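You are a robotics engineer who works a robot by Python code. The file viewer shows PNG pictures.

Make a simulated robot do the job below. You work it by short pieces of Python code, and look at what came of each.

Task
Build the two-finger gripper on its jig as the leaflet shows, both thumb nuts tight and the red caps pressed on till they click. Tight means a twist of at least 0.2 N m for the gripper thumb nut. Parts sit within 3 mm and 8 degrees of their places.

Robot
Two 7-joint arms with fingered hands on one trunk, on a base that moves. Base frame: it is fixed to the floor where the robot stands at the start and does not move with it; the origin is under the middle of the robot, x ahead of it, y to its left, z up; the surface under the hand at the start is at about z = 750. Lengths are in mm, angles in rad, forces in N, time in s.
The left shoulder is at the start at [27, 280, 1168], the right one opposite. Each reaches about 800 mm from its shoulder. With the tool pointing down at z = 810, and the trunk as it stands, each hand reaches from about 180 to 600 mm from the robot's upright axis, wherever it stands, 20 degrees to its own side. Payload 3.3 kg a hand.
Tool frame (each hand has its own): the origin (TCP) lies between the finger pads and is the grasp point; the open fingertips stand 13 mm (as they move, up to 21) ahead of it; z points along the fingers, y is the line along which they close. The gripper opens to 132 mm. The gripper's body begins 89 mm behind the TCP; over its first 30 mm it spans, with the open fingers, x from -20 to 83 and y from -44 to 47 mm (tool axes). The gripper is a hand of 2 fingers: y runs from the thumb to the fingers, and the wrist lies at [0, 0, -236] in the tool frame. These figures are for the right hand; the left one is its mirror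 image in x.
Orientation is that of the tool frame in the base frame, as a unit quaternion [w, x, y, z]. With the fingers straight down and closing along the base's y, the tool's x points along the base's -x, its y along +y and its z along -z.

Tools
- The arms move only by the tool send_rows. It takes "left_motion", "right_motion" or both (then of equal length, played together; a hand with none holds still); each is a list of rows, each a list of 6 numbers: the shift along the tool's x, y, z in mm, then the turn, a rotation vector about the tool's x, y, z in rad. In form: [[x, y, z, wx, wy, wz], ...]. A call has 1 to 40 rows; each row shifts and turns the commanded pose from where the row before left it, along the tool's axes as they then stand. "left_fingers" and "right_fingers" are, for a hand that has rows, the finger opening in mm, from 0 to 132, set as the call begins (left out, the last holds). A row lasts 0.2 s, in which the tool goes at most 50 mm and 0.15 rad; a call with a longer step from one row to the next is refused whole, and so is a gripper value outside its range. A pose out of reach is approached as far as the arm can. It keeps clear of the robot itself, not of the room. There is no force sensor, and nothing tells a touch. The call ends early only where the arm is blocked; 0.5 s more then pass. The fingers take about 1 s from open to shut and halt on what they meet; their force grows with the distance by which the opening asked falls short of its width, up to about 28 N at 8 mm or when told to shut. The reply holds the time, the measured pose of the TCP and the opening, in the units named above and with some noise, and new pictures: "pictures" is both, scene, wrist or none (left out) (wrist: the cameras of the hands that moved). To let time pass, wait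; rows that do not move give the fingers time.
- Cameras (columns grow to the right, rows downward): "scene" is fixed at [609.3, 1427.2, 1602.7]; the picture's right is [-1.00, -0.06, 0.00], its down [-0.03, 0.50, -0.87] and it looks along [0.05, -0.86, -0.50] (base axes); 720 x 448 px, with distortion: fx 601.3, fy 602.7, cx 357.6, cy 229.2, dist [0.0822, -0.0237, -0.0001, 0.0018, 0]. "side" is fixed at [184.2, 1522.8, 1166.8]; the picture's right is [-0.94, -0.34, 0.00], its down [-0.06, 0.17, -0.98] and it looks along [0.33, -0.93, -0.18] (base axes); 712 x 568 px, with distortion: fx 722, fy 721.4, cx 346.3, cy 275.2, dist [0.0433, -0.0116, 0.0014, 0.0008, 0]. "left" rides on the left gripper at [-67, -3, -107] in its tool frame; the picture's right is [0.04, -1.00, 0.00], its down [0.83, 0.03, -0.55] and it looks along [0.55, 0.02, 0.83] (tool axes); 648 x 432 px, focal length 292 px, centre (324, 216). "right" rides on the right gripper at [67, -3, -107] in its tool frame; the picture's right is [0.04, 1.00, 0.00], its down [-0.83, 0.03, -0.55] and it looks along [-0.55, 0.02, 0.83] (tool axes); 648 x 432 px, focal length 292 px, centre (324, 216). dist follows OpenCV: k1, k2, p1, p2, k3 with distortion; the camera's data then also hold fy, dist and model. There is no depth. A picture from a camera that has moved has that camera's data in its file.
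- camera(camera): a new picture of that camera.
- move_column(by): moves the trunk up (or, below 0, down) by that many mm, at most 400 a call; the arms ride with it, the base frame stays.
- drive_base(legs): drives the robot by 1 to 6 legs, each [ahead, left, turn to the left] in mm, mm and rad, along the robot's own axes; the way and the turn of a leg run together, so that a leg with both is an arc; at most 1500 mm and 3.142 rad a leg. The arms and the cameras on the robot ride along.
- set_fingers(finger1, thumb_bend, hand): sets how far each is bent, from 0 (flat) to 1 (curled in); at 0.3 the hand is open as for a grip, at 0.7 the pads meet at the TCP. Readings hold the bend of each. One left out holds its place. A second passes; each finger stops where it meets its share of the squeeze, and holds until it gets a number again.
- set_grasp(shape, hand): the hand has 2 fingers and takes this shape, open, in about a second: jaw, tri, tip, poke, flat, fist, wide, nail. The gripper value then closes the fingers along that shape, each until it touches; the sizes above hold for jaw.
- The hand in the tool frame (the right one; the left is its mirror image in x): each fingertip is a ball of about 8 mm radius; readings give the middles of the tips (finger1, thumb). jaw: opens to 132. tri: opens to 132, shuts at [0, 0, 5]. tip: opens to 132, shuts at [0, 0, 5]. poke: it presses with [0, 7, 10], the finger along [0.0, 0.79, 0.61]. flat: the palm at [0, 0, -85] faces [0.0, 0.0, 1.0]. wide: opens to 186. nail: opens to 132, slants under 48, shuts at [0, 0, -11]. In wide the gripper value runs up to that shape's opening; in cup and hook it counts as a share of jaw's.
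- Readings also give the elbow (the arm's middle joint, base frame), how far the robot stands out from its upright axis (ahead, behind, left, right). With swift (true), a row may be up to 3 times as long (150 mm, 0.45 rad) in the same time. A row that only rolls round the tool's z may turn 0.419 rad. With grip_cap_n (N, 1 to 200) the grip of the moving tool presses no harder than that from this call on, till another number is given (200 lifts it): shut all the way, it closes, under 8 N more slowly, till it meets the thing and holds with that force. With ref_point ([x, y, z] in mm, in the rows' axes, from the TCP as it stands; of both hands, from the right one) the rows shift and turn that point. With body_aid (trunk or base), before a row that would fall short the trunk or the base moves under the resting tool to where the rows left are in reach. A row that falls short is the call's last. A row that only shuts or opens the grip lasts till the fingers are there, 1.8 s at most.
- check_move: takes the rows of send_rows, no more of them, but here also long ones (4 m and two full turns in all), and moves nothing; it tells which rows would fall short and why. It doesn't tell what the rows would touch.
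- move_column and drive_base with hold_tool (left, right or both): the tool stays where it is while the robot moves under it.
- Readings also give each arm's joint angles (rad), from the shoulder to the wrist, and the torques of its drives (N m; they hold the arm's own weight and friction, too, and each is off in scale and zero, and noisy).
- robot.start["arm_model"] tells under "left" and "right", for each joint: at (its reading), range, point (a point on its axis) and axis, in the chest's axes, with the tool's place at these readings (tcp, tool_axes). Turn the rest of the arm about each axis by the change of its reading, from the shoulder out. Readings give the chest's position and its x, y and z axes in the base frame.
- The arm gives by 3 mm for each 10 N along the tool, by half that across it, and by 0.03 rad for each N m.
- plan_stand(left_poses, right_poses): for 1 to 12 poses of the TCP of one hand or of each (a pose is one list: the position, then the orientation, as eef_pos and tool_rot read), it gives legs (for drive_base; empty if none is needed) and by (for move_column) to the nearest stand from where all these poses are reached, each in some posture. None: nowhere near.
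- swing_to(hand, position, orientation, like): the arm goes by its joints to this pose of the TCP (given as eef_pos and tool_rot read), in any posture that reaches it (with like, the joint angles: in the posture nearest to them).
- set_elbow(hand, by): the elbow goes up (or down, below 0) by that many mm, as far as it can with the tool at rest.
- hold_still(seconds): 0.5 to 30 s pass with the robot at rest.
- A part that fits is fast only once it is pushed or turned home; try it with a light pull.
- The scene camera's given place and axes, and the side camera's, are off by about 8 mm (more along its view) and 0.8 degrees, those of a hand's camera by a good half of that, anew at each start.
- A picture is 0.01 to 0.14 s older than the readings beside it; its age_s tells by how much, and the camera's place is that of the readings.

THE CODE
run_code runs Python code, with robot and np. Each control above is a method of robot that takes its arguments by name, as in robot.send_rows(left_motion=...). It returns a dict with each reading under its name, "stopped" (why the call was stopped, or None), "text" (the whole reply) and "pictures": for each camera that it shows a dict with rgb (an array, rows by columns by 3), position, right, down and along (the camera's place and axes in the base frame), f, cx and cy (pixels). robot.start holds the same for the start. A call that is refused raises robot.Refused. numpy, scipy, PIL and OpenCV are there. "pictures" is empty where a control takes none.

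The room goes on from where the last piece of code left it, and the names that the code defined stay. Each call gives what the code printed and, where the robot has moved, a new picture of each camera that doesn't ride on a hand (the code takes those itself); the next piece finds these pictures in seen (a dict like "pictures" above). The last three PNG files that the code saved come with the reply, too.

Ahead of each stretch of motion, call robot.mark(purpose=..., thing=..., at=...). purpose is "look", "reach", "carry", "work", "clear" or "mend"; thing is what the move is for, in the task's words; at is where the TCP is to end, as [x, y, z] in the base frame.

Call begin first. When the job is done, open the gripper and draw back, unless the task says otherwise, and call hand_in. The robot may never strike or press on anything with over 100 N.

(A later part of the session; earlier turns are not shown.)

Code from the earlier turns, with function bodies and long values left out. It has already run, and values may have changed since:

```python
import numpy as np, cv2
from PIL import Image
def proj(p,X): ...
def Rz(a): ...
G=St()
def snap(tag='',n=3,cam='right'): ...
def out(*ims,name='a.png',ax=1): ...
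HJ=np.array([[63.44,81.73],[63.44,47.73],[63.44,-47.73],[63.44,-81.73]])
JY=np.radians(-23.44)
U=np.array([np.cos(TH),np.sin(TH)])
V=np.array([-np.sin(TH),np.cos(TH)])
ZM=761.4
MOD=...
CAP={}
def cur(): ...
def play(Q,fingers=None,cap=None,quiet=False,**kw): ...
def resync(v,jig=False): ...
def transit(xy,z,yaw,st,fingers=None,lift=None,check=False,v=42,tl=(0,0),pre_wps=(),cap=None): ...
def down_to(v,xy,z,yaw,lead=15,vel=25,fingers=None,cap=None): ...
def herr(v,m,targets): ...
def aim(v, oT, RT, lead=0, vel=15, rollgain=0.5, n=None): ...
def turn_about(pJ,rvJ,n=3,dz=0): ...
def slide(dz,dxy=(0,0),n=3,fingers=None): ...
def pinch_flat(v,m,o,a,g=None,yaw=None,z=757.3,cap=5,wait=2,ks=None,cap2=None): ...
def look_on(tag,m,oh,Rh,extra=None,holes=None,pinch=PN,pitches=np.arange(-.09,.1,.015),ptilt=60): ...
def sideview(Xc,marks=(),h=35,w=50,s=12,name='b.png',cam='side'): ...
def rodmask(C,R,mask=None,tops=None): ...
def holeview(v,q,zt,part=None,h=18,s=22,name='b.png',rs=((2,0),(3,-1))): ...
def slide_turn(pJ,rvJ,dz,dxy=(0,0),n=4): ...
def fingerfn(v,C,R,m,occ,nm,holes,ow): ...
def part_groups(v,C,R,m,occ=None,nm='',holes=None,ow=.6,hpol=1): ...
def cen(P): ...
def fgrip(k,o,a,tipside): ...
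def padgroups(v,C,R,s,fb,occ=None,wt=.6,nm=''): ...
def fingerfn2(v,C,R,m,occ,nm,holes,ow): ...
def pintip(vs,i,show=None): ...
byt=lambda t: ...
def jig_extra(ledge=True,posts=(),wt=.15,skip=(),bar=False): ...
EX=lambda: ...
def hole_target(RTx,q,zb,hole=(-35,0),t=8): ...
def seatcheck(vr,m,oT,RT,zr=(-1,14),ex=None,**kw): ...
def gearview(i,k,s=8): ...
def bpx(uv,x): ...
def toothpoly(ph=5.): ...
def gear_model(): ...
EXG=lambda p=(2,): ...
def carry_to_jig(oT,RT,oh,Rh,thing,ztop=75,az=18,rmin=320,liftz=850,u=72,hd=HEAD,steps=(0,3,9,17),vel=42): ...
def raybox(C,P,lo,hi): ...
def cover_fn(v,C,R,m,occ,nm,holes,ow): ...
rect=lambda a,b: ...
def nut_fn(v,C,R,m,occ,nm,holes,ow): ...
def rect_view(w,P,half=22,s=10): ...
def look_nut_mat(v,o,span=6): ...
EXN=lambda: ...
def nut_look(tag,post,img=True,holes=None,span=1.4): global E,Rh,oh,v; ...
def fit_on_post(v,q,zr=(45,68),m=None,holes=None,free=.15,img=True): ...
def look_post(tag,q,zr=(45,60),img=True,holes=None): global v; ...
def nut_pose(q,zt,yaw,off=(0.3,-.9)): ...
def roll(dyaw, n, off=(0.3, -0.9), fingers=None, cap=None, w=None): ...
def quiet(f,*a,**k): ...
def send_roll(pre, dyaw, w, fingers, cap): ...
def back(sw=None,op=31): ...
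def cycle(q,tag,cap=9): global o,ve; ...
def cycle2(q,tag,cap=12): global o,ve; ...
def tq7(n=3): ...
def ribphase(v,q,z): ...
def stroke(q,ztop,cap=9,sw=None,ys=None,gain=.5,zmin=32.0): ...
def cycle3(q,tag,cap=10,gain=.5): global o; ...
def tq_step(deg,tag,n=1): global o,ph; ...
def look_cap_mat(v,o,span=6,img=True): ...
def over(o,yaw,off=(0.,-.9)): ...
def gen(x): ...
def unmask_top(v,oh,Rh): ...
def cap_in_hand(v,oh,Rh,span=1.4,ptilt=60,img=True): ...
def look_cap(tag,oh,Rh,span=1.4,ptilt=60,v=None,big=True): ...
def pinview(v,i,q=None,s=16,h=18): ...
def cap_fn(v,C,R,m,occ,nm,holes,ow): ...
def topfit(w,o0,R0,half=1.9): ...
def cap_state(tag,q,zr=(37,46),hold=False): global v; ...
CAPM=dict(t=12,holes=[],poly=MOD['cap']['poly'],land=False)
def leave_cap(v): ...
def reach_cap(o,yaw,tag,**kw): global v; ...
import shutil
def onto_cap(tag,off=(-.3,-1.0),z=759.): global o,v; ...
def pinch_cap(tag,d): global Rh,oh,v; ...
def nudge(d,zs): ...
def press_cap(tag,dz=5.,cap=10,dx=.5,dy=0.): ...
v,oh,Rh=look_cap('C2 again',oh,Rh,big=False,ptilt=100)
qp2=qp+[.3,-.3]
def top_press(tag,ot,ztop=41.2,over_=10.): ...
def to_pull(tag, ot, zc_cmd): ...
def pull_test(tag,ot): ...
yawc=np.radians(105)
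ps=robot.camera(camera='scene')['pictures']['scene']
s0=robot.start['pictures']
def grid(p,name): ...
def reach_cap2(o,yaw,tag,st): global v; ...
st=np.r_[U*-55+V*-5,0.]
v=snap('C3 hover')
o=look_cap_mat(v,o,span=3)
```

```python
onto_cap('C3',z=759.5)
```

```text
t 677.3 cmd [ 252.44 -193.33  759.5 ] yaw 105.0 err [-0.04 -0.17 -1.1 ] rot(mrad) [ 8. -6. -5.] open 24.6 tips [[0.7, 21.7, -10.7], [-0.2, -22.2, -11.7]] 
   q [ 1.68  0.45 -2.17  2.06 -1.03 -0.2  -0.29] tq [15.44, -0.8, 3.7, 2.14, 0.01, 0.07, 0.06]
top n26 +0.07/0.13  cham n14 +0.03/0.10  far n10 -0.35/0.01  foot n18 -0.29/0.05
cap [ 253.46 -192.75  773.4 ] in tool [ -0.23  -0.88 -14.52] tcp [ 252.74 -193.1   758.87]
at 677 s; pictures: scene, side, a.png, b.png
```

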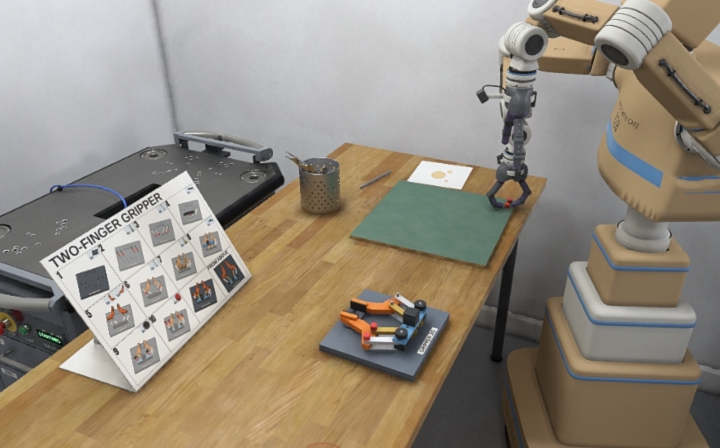

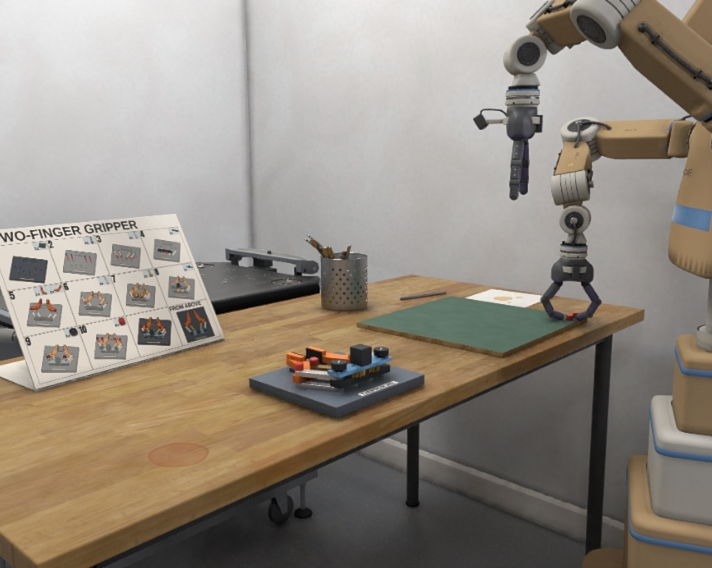

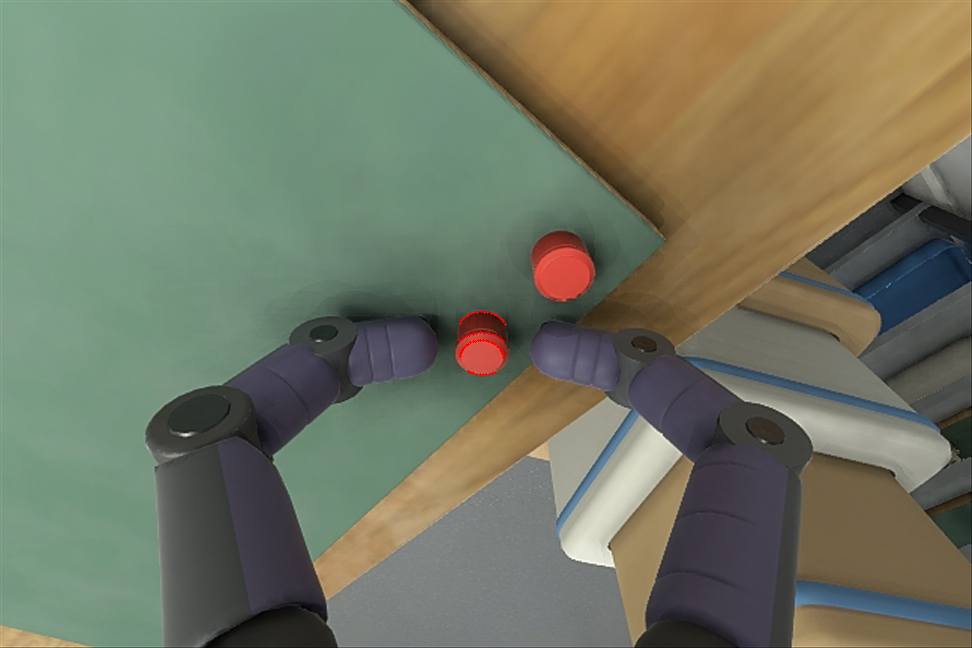

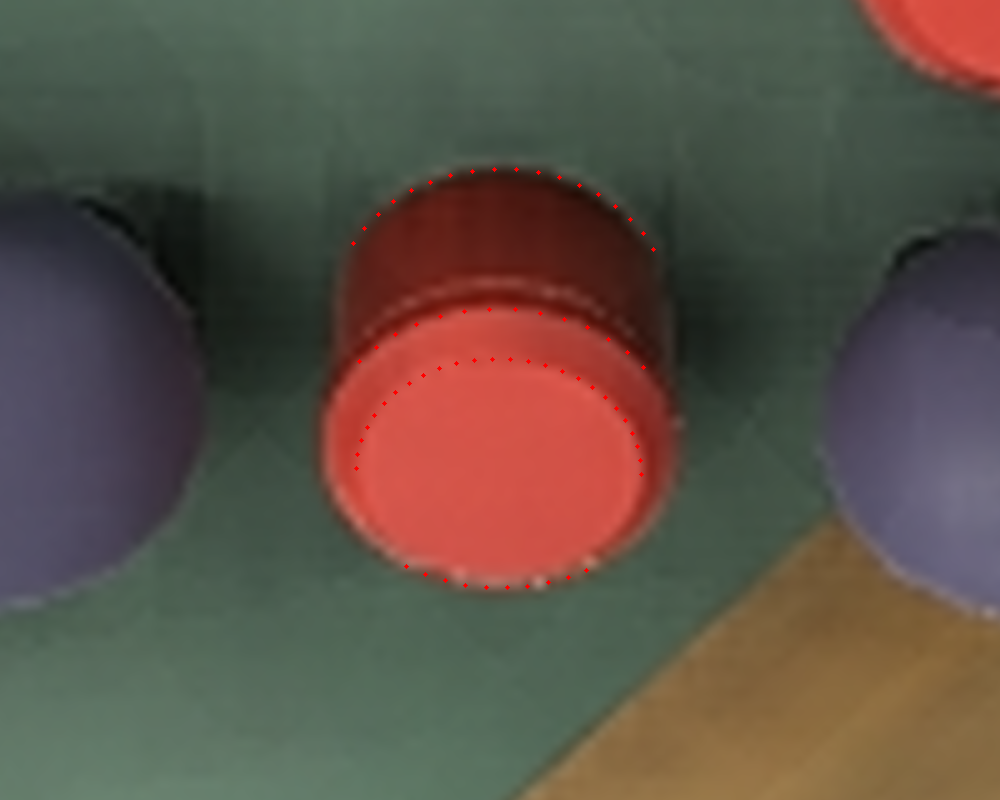

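```python
G.rollsd=40
pinch_cap('C3',[0,0,0])
```

```text
t 678.0 cmd [ 252.74 -193.1   758.87] yaw 104.7 err [-0.24 -0.5  -0.47] rot(mrad) [ 2. -1. -1.] open 14.3 tips [[0.0, 14.9, -9.7], [0.0, -16.6, -11.0]] 
   q [ 1.68  0.45 -2.17  2.06 -1.03 -0.2  -0.29] tq [15.65, -0.7, 3.63, 1.85, -0.01, 0.1, 0.06]
t 678.9 cmd [ 252.74 -193.1   758.87] yaw 104.7 err [-0.44 -0.6  -0.67] rot(mrad) [1. 2. 1.] open 11.3 tips [[-0.7, 12.1, -11.5], [0.3, -14.6, -12.5]] 
   q [ 1.68  0.45 -2.17  2.06 -1.03 -0.2  -0.29] tq [15.72, -1.11, 3.98, 1.43, 0.06, -0.08, 0.03]
top n26 +0.11/0.26  cham n7 -0.10/0.06  far n10 -0.19/0.15  foot n16 -0.09/0.10
in hand o [ -0.79  -1.27 -15.08] zp -15.06 pitch 8 roll 17 change [-0.46 -0.24 -0.32] [ 21.9 -13.7  -0.2]
by size [  0.26  -1.27 -16.54]
at 679 s; pictures: scene, side, b.png
```

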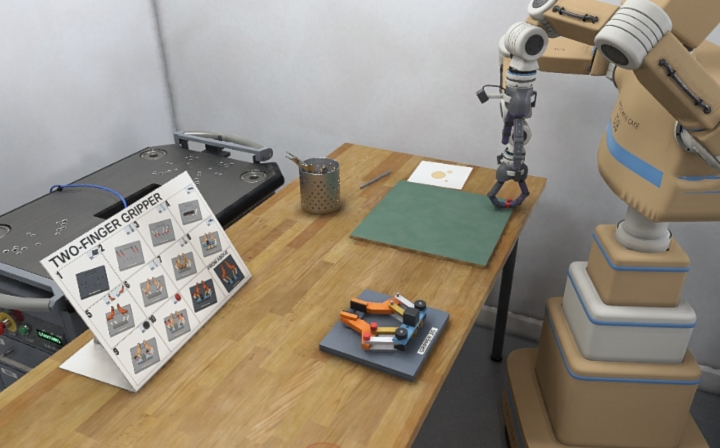

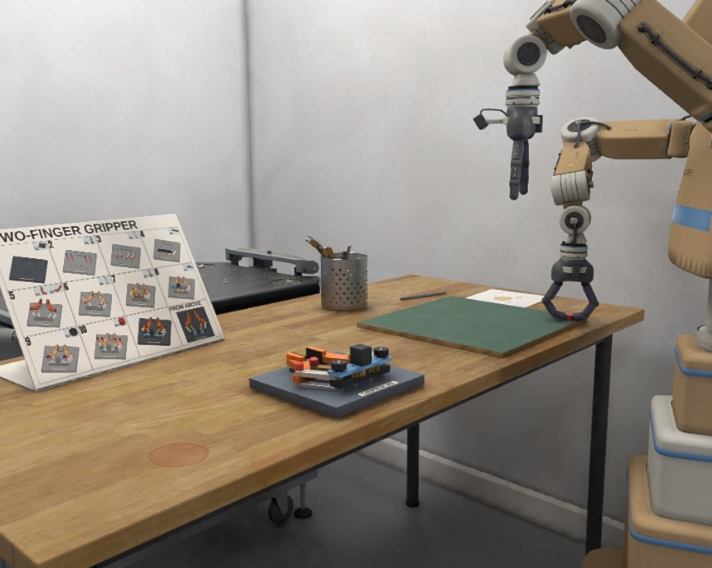

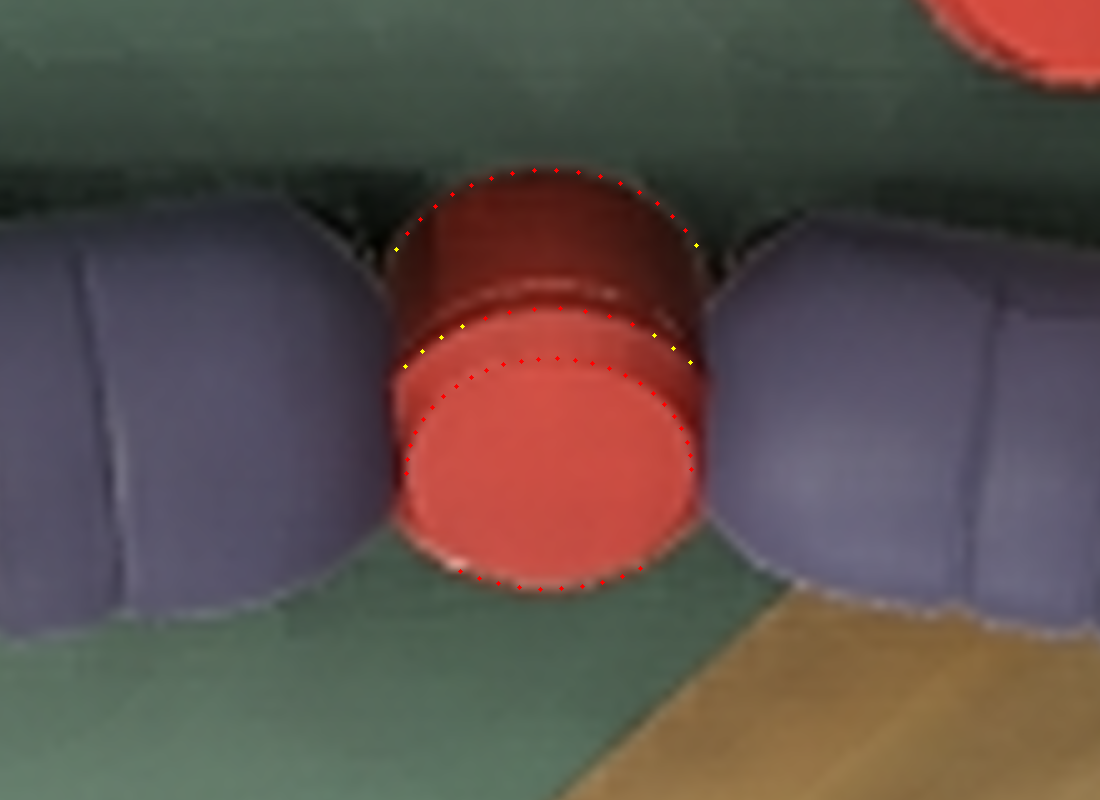

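```python
resync(v); yj=np.radians(107); ip=2
oT=np.r_[HJ[ip],40.]; RT=Rz(yj-JY)
r=carry_to_jig(oT,RT,oh,Rh,'red cap',ztop=88,az=18,rmin=320,liftz=850,u=72)
if r:
    G.zp=(oh[2]+.3,.6); v,oh,Rh=look_cap('C3 over',oh,Rh); herr(v,MOD['cap'],[HJ[ip]]); print('by size',topfit(v,oh,Rh,1.7)[0])
    x1_,im1=pintip([v],ip); x1_,im1=pintip([v],3); out(pinview(v,2),pinview(v,3),name='c.png')
```

```text
stand [246.03 389.25   0.3 ] 320 24.511206750128782 q [593.73 344.35 842.95   1.86  -0.02   0.01]
base [243.7 393.9   0.3] None
t 684.9 cmd [591.18 347.7  842.95] yaw 106.5 err [-0.38 -0.5   0.05] rot(mrad) [-2.  0.  1.] open 10.5 tips [[-0.7, 12.1, -11.5], [0.3, -14.6, -12.5]] 
   q [ 1.87  0.26 -1.99  2.04 -1.16  0.09  0.18] tq [15.82, -0.28, 3.96, 0.04, -0.02, -0.03, 0.02]
top n25 +0.05/0.14  cham n7 +0.02/0.16  far n10 -0.14/0.21  foot n16 -0.04/0.21
in hand o [ -0.75  -1.29 -15.11] zp -15.09 pitch -13 roll 20 change [ 0.15 -0.04 -0.03] [ 3.9 21.3  0.3]
e-x n10 -0.04/0.12  e+x n32 -0.04/0.19  e+y n17 +0.05/0.09  e-y n48 +0.06/0.07  ledge n8 +0.05/0.07  pl5 n44 +0.14/0.31  pl6 n84 +0.28/0.70  pl7 n20 +0.23/0.95  pl8 n50 +0.28/0.65  pl9 n14 +0.48/0.31  pl10 n34 -0.36/0.45  pl11 n16 +0.63/0.08
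jig fit d [-0.45 -2.26  0.99  2.52 -1.65  0.25] sd [0.25 0.16 0.15 0.84 1.11 0.39] 
  tcpJ [ 58.61 -50.06  74.19] tool-cmd [-1.62 -2.25  1.24] [-0.1 -2.5  2.1]
hole bottoms - pins: [[-4.03, -0.83, 77.47]] tilt mrad [-22.  -6.]
by size [ -0.3   -1.28 -15.75]
arc282 n12 +0.00/0.17  sil282 n12 +0.05/0.42
pin 2 tip offset [0.63 0.01] [0.05 0.06]
arc282 n14 -0.03/0.49  sil282 n10 +0.50/0.87
pin 3 tip offset [ 0.3  -0.05] [0.06 0.05]
at 685 s; pictures: scene, side, a.png, b.png, c.png
```

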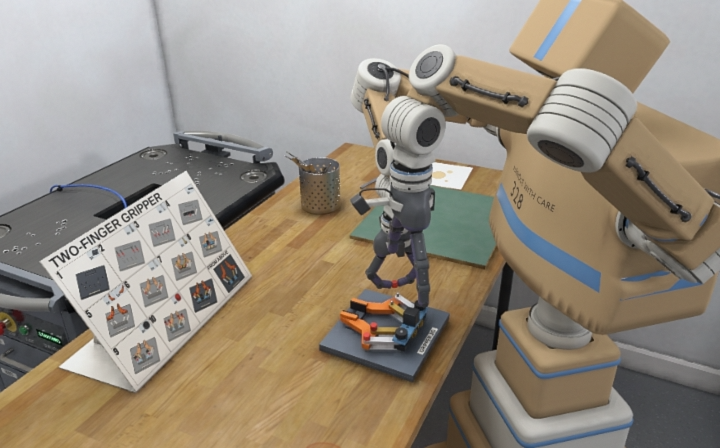

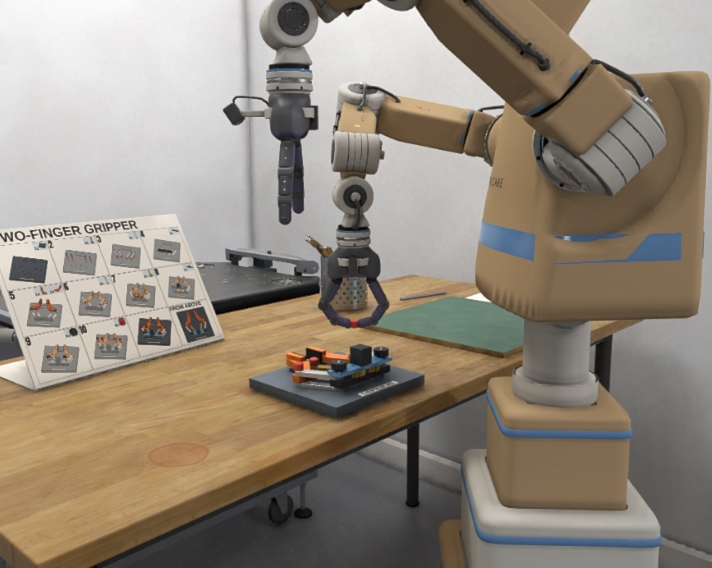

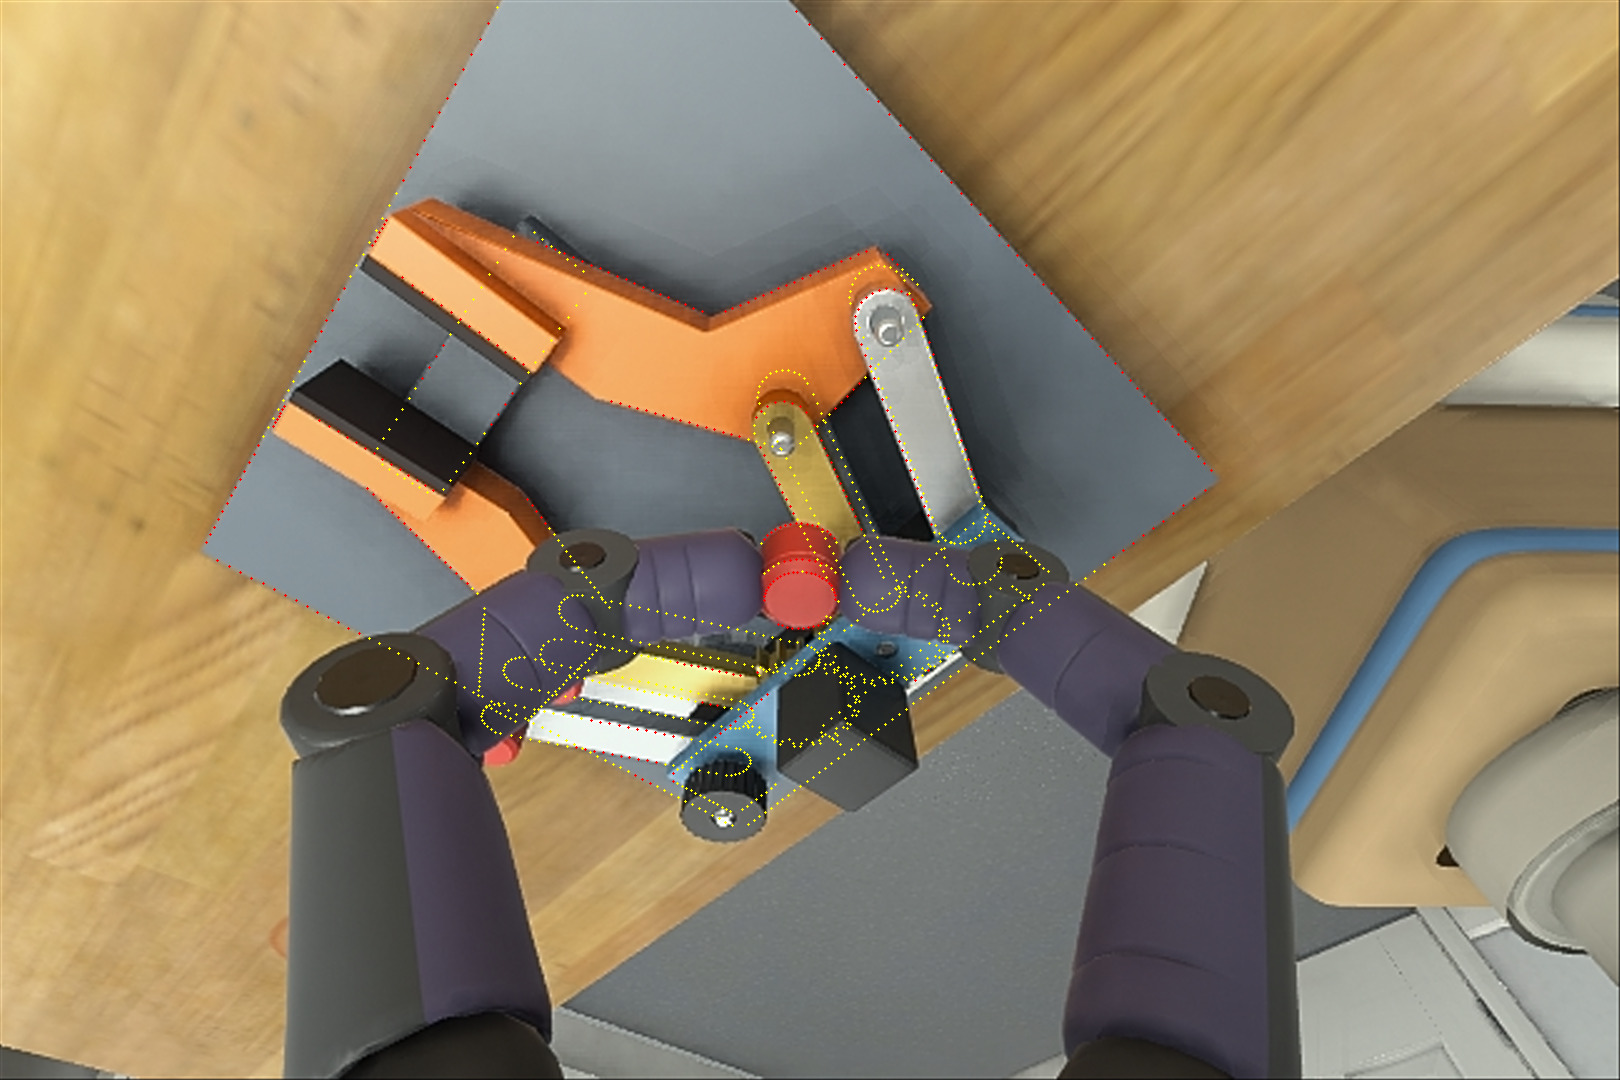

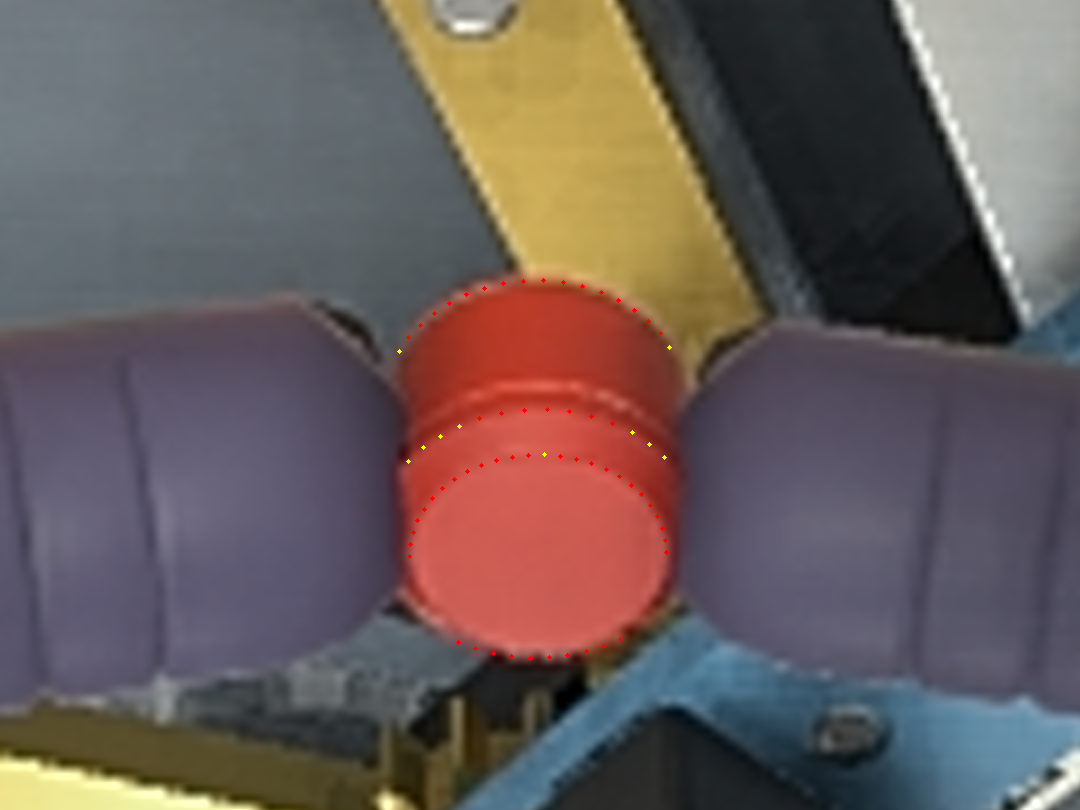

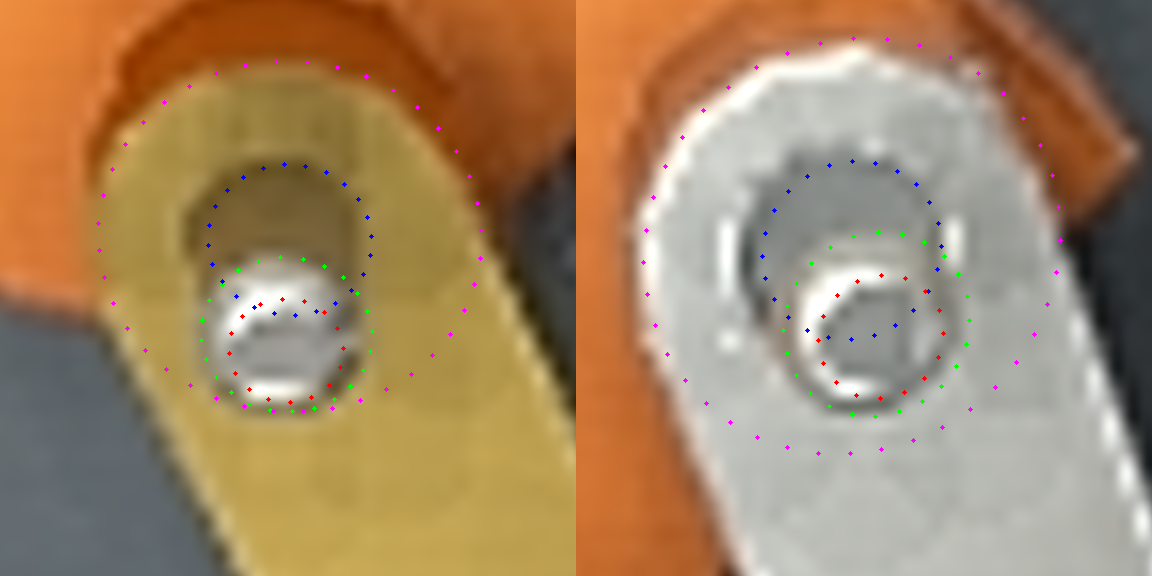

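```python
qp=HJ[2]+[.2,.15]; qp2=qp.copy()
aim(v,np.r_[qp,52.],RT,lead=11,vel=12,rollgain=.3)
G.zp=(oh[2],.5); v,oh,Rh=look_cap('C3 low',oh,Rh); E=herr(v,MOD['cap'],[qp]); print('by size',topfit(v,oh,Rh,1.7)[0])
```

```text
t 686.2 cmd [593.86 344.75 806.91] yaw 106.8 err [ 0.94  0.35 -0.51] rot(mrad) [-2.  2. -1.] open 10.9 tips [[-0.7, 12.1, -11.5], [0.3, -14.6, -12.5]] 
   q [ 1.77  0.27 -2.04  1.98 -1.11  0.    0.1 ] tq [16.16, -1.0, 4.26, 0.14, 0.12, -0.12, -0.06]
top n26 +0.07/0.17  cham n7 -0.10/0.16  far n10 -0.19/0.24  foot n16 -0.13/0.20
in hand o [ -0.73  -1.3  -15.07] zp -15.05 pitch -13 roll 18 change [0.02 0.   0.03] [-1.9 -0.7  0. ]
e-x n10 -0.02/0.06  e+x n32 -0.01/0.18  e+y n10 +0.05/0.08  e-y n48 +0.04/0.10  ledge n4 +0.09/0.15  pl0 n11 +0.72/0.21  pl5 n29 +0.18/0.24  pl6 n88 +0.26/0.97  pl7 n22 +0.27/0.80  pl8 n32 -0.19/1.15  pl9 n38 +0.55/0.29  pl10 n20 +0.51/0.40  pl11 n30 +0.54/0.22
jig fit d [-0.15 -1.81  0.56  2.7   0.02 -1.94] sd [0.19 0.12 0.14 0.82 1.04 0.35] 
  tcpJ [ 63.71 -49.78  37.18] tool-cmd [ 0.49 -1.08  0.27] [ 0.7 -0.2 -2.8]
hole bottoms - pins: [[0.92, -0.79, 40.43]] tilt mrad [ 1. -3.]
by size [ -0.22  -1.3  -15.79]
at 686 s; pictures: scene, side, a.png, b.png
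```

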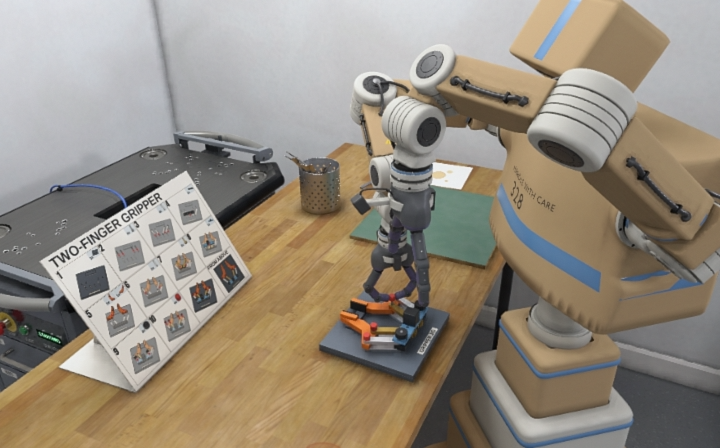

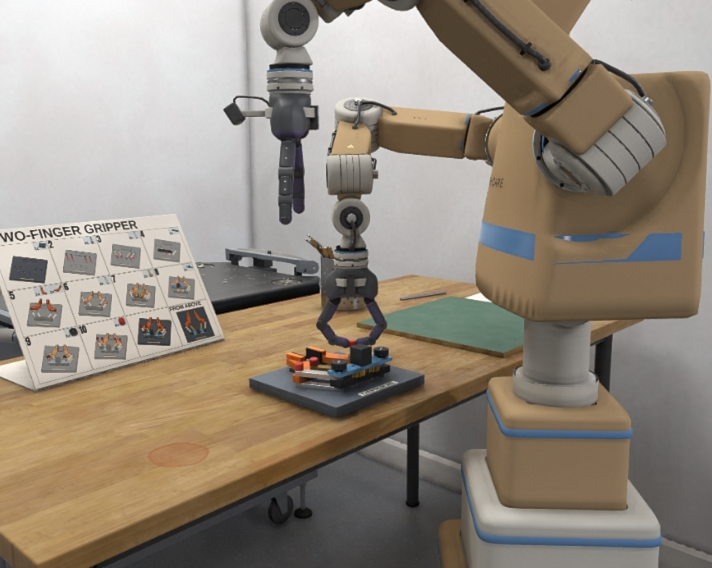

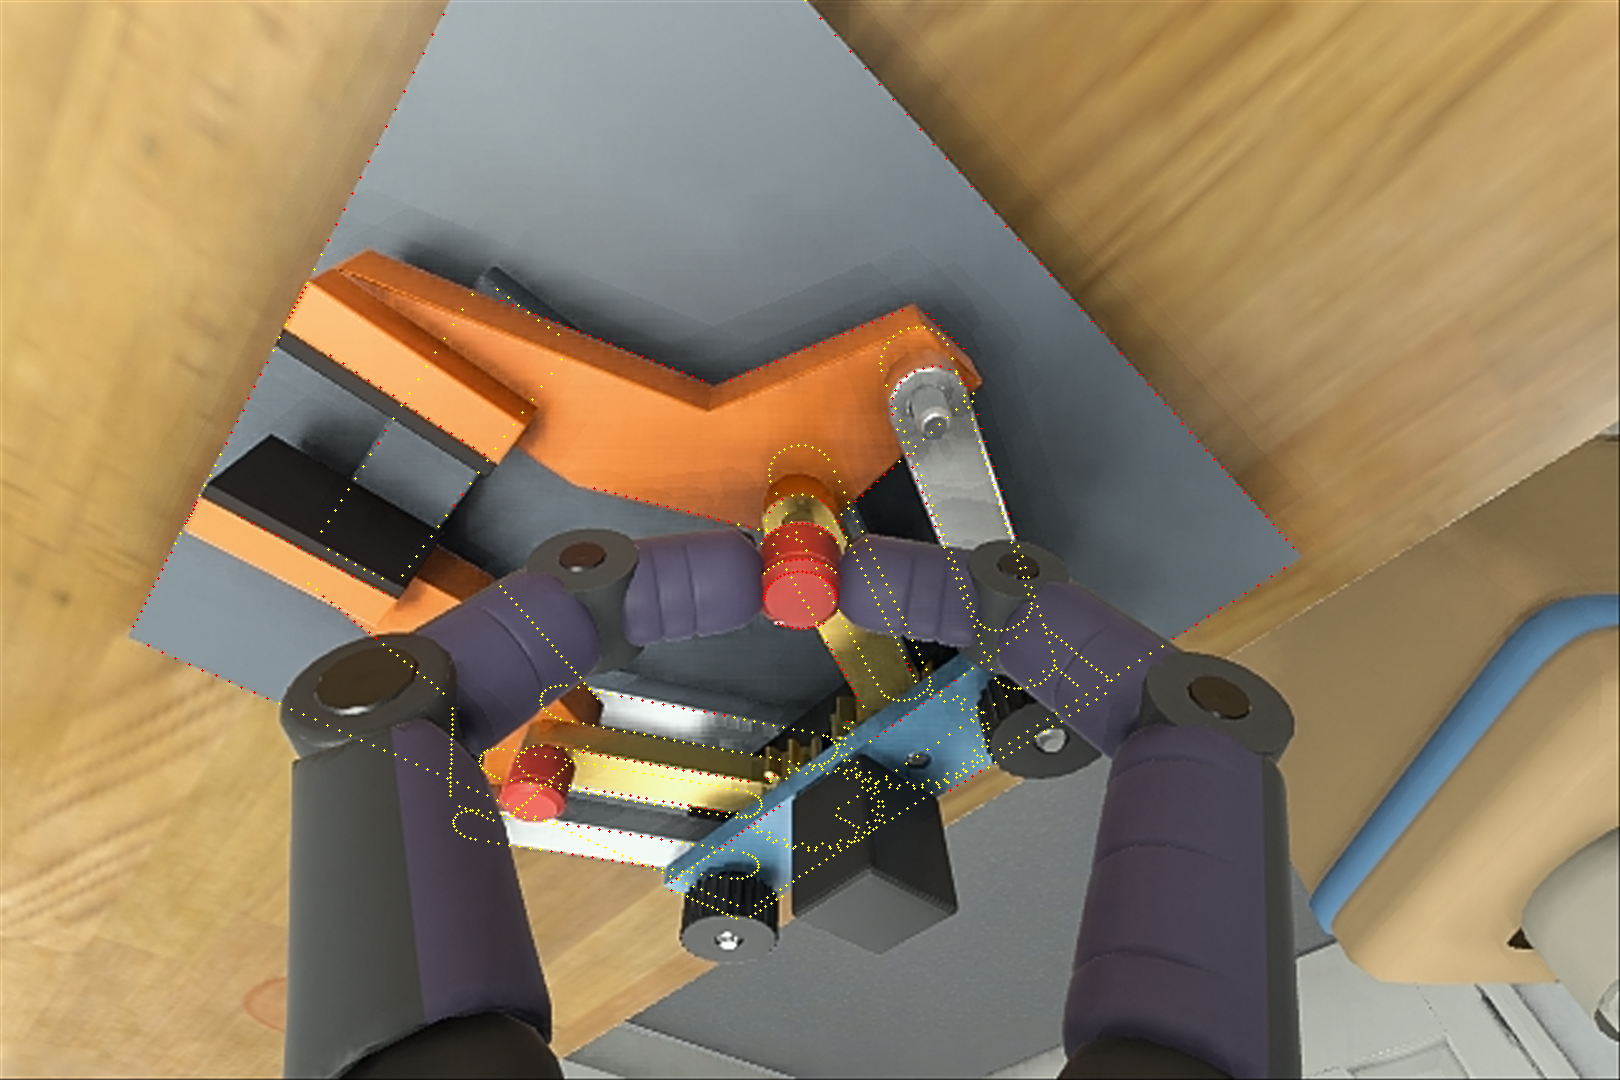

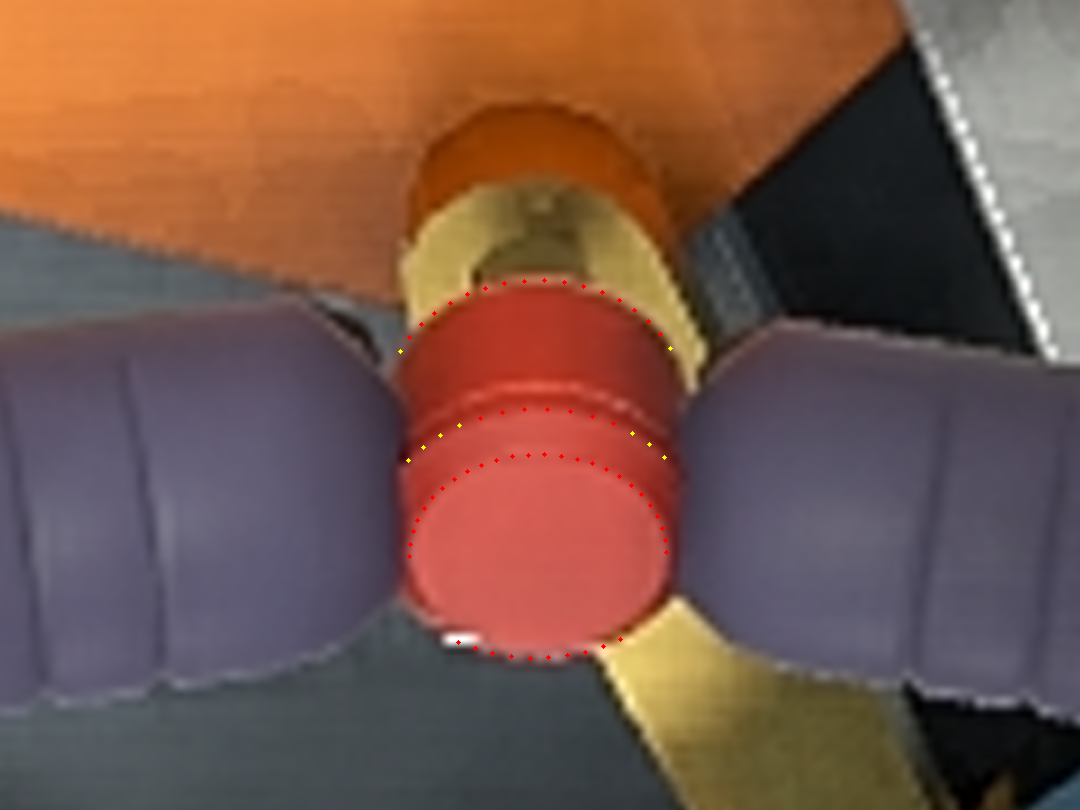

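```python
nudge(-.85*E[0,:2],[-1.,-2.2])
G.zp=(oh[2],.5); v,oh,Rh=look_cap('C3 low2',oh,Rh,big=False); E=herr(v,MOD['cap'],[qp])
```

```text
t 686.9 cmd [593.89 344.6  804.98] yaw 106.6 err [ 0.01  2.1  -0.28] rot(mrad) [-3.  2.  1.] open 10.9 tips [[-0.7, 12.1, -11.5], [0.3, -14.6, -12.5]] 
   q [ 1.77  0.27 -2.04  1.98 -1.11 -0.01  0.11] tq [15.95, -1.67, 4.3, 0.06, 0.17, -0.16, 0.03]
top n26 +0.06/0.18  cham n7 -0.07/0.09  far n10 -0.14/0.23  foot n16 -0.13/0.31
in hand o [ -0.71  -1.31 -15.07] zp -15.06 pitch -12 roll 17 change [ 0.01 -0.   -0.  ] [-1.1 -0.6  0. ]
e-x n10 +0.01/0.08  e+x n30 -0.02/0.12  e+y n11 +0.05/0.13  e-y n47 +0.06/0.10  ledge n5 +0.45/0.06  pl0 n11 +0.85/0.18  pl5 n29 +0.19/0.11  pl6 n89 +0.18/0.93  pl7 n21 -0.05/0.72  pl8 n34 -0.32/1.00  pl9 n40 +0.64/0.41  pl10 n22 +0.51/0.30  pl11 n31 +0.58/0.26
jig fit d [-0.12 -2.25  0.86  3.99 -1.03 -1.21] sd [0.19 0.12 0.13 0.79 1.01 0.35] 
  tcpJ [ 62.28 -49.04  35.64] tool-cmd [-0.56  0.32  0.66] [ 0.3 -1.1  0.4]
hole bottoms - pins: [[-0.51, -0.06, 38.9]] tilt mrad [ 2. -3.]
at 687 s; pictures: scene, side, b.png
```

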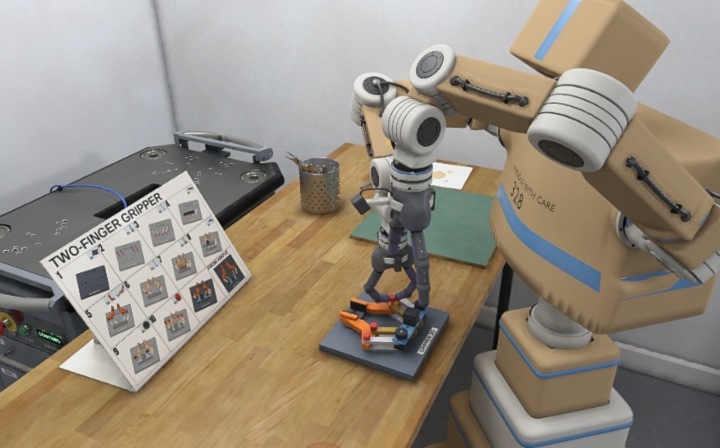

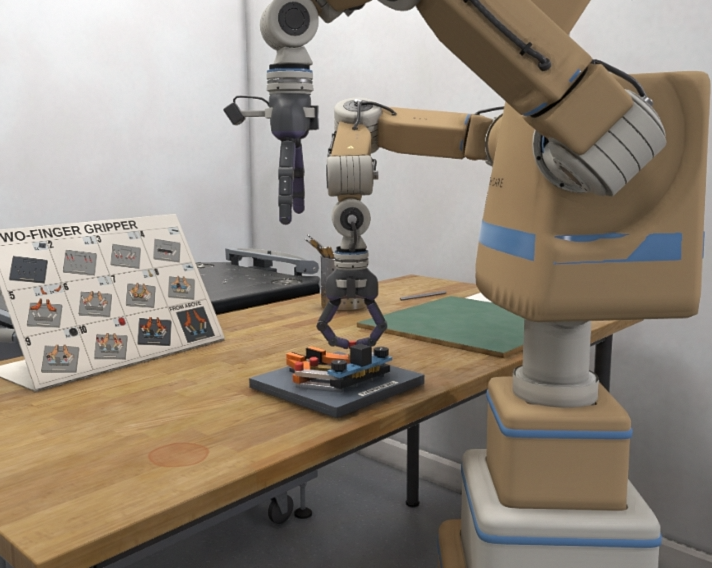

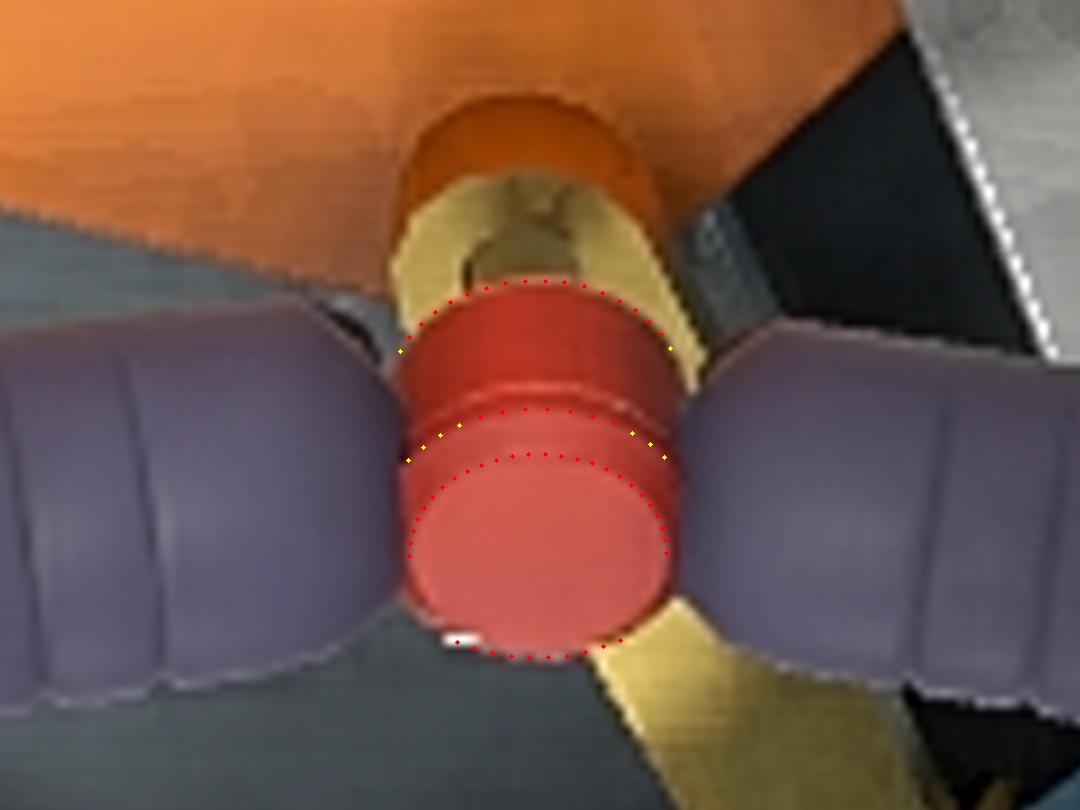

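```python
nudge([.42,.22],[-1.,-3.,-5.3,-7.3])
G.rollsd=150; G.zp=(oh[2],.8); v,oh,Rh=look_cap('C3 enter',oh,Rh,big=False,ptilt=100); E=herr(v,MOD['cap'],[qp]); print('top',v['pJ'][0]-np.r_[qp,0])
```

```text
t 688.1 cmd [593.8  344.96 798.34] yaw 106.6 err [-0.5   0.84 -1.94] rot(mrad) [-3.  3.  1.] open 8.0 tips [[-0.4, 10.9, -11.2], [-0.1, -13.1, -11.6]] 
   q [ 1.75  0.27 -2.05  1.96 -1.1  -0.02  0.09] tq [16.22, -1.16, 4.09, -0.1, -0.01, -0.22, -0.01]
top n25 +0.03/0.50  cham n5 -0.40/0.21  far n10 -0.18/0.29  foot n13 +0.06/0.21
in hand o [ -1.36  -0.56 -14.3 ] zp -14.19 pitch 18 roll 152 change [-0.8   0.05  0.92] [135.6 -30.   -0.9]
e-x n9 +0.08/0.11  e+x n29 -0.07/0.25  e+y n12 +0.11/0.08  e-y n47 +0.04/0.13  ledge n4 +0.48/0.23  pl0 n13 +0.85/0.23  pl5 n26 +0.05/0.11  pl6 n80 +0.18/1.05  pl7 n20 +0.74/0.81  pl8 n30 -0.22/1.27  pl9 n41 +0.33/0.63  pl10 n21 +0.53/0.32  pl11 n27 +0.67/0.23
jig fit d [ 0.44 -1.35  0.24  2.89 -0.39 -0.9 ] sd [0.18 0.1  0.13 0.75 1.   0.34] 
  tcpJ [ 62.73 -49.11  27.14] tool-cmd [-0.09 -0.28 -1.2 ] [-0.3  1.3  0.3]
hole bottoms - pins: [[-0.06, 1.19, 29.76]] tilt mrad [  31. -137.]
top [-1.06 -0.14 41.44]
at 688 s; pictures: scene, side, b.png
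```

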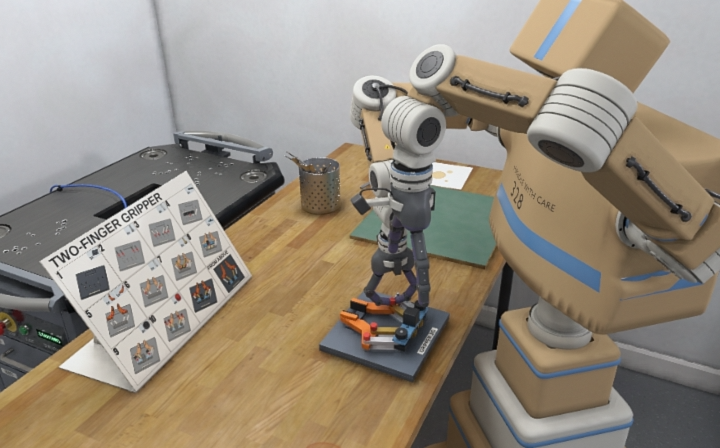

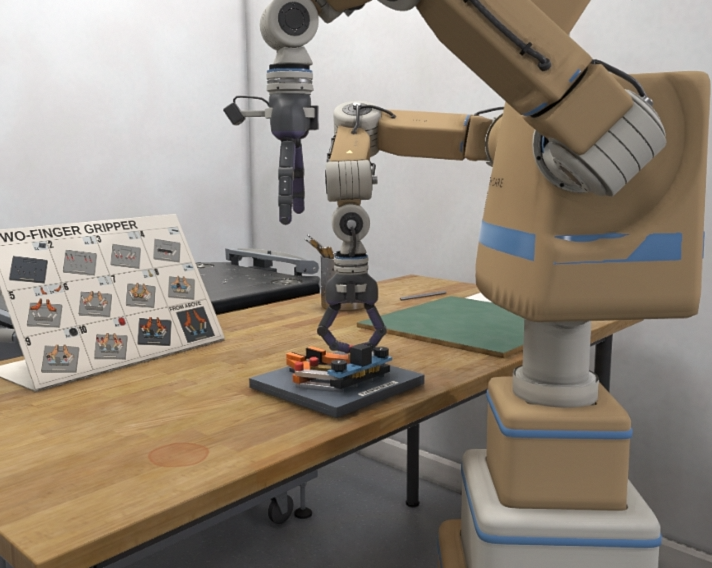

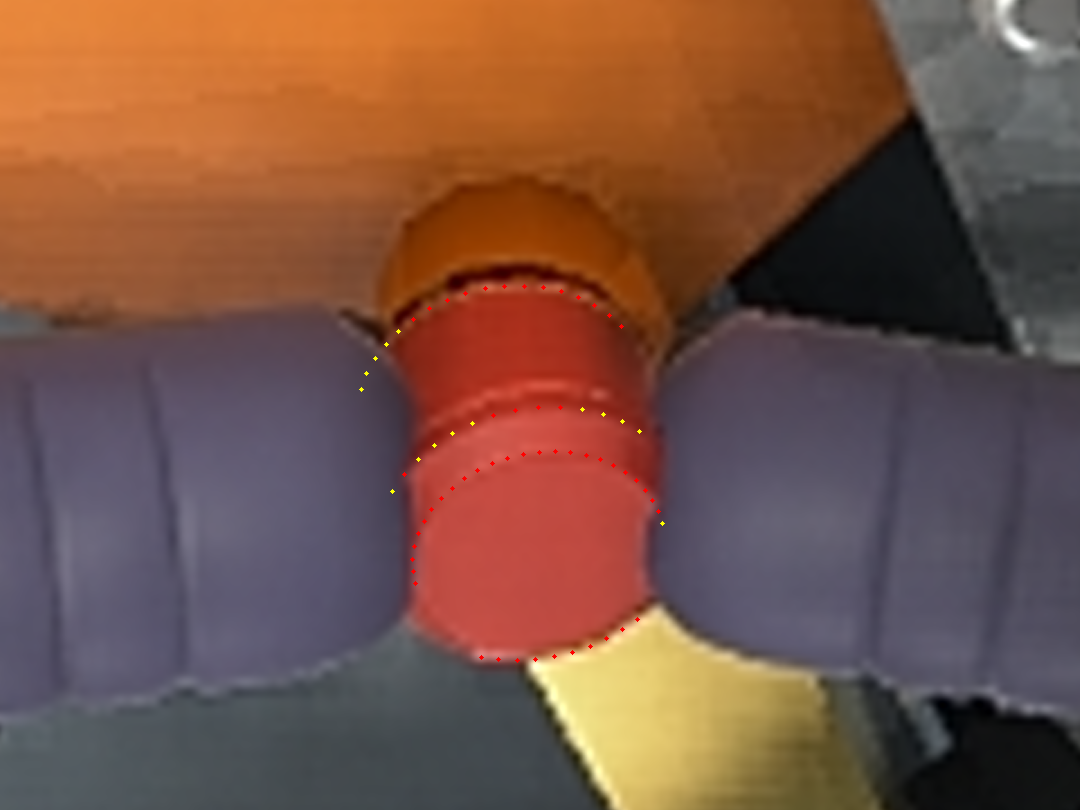

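```python
def let_rise(tag,dxy=(0,0)):
    resync(v,True); s=cur(); up=42.-v['tJ'][2]; d=G.R@np.r_[dxy,0]
    robot.mark(purpose='work',thing='red cap',at=(s[:3]+[0,0,up-6]).tolist())
    play([s,s+np.r_[d[:2]*.3,up*.2,0,0,0],s+np.r_[d[:2]*.7,up*.65,0,0,0],s+np.r_[d[:2],up,0,0,0]],fingers=22,cap=5)
    return cap_state(tag,qp2,zr=(38,47))
o_,ot=let_rise('C3 free',(-.3,-.3))
```

```text
t 690.2 cmd [593.92 345.05 812.  ] yaw 106.6 err [ 1.18  0.65 -0.6 ] rot(mrad) [-0.  2. -1.] open 20.8 tips [[-0.2, 19.1, -10.7], [0.1, -20.3, -11.9]] 
   q [ 1.78  0.27 -2.03  1.99 -1.12  0.01  0.11] tq [16.59, -0.81, 4.12, 0.15, 0.01, 0.05, 0.0]
top n21 +0.05/0.06  cham n14 -0.06/0.20  far n10 -0.56/0.31  foot n15 -0.24/0.51
on post: top z 41.52 dxy [-0.22 -0.02] tilt [-8. 25.] sd 0.35 in tool [-0.34 -1.67  0.29]
tcpJ [ 62.37 -48.94  41.84] by size: tool [-0.43 -1.69  0.49] J-q [-0.26  0.06 41.33]
at 690 s; pictures: scene, side, b.png
```

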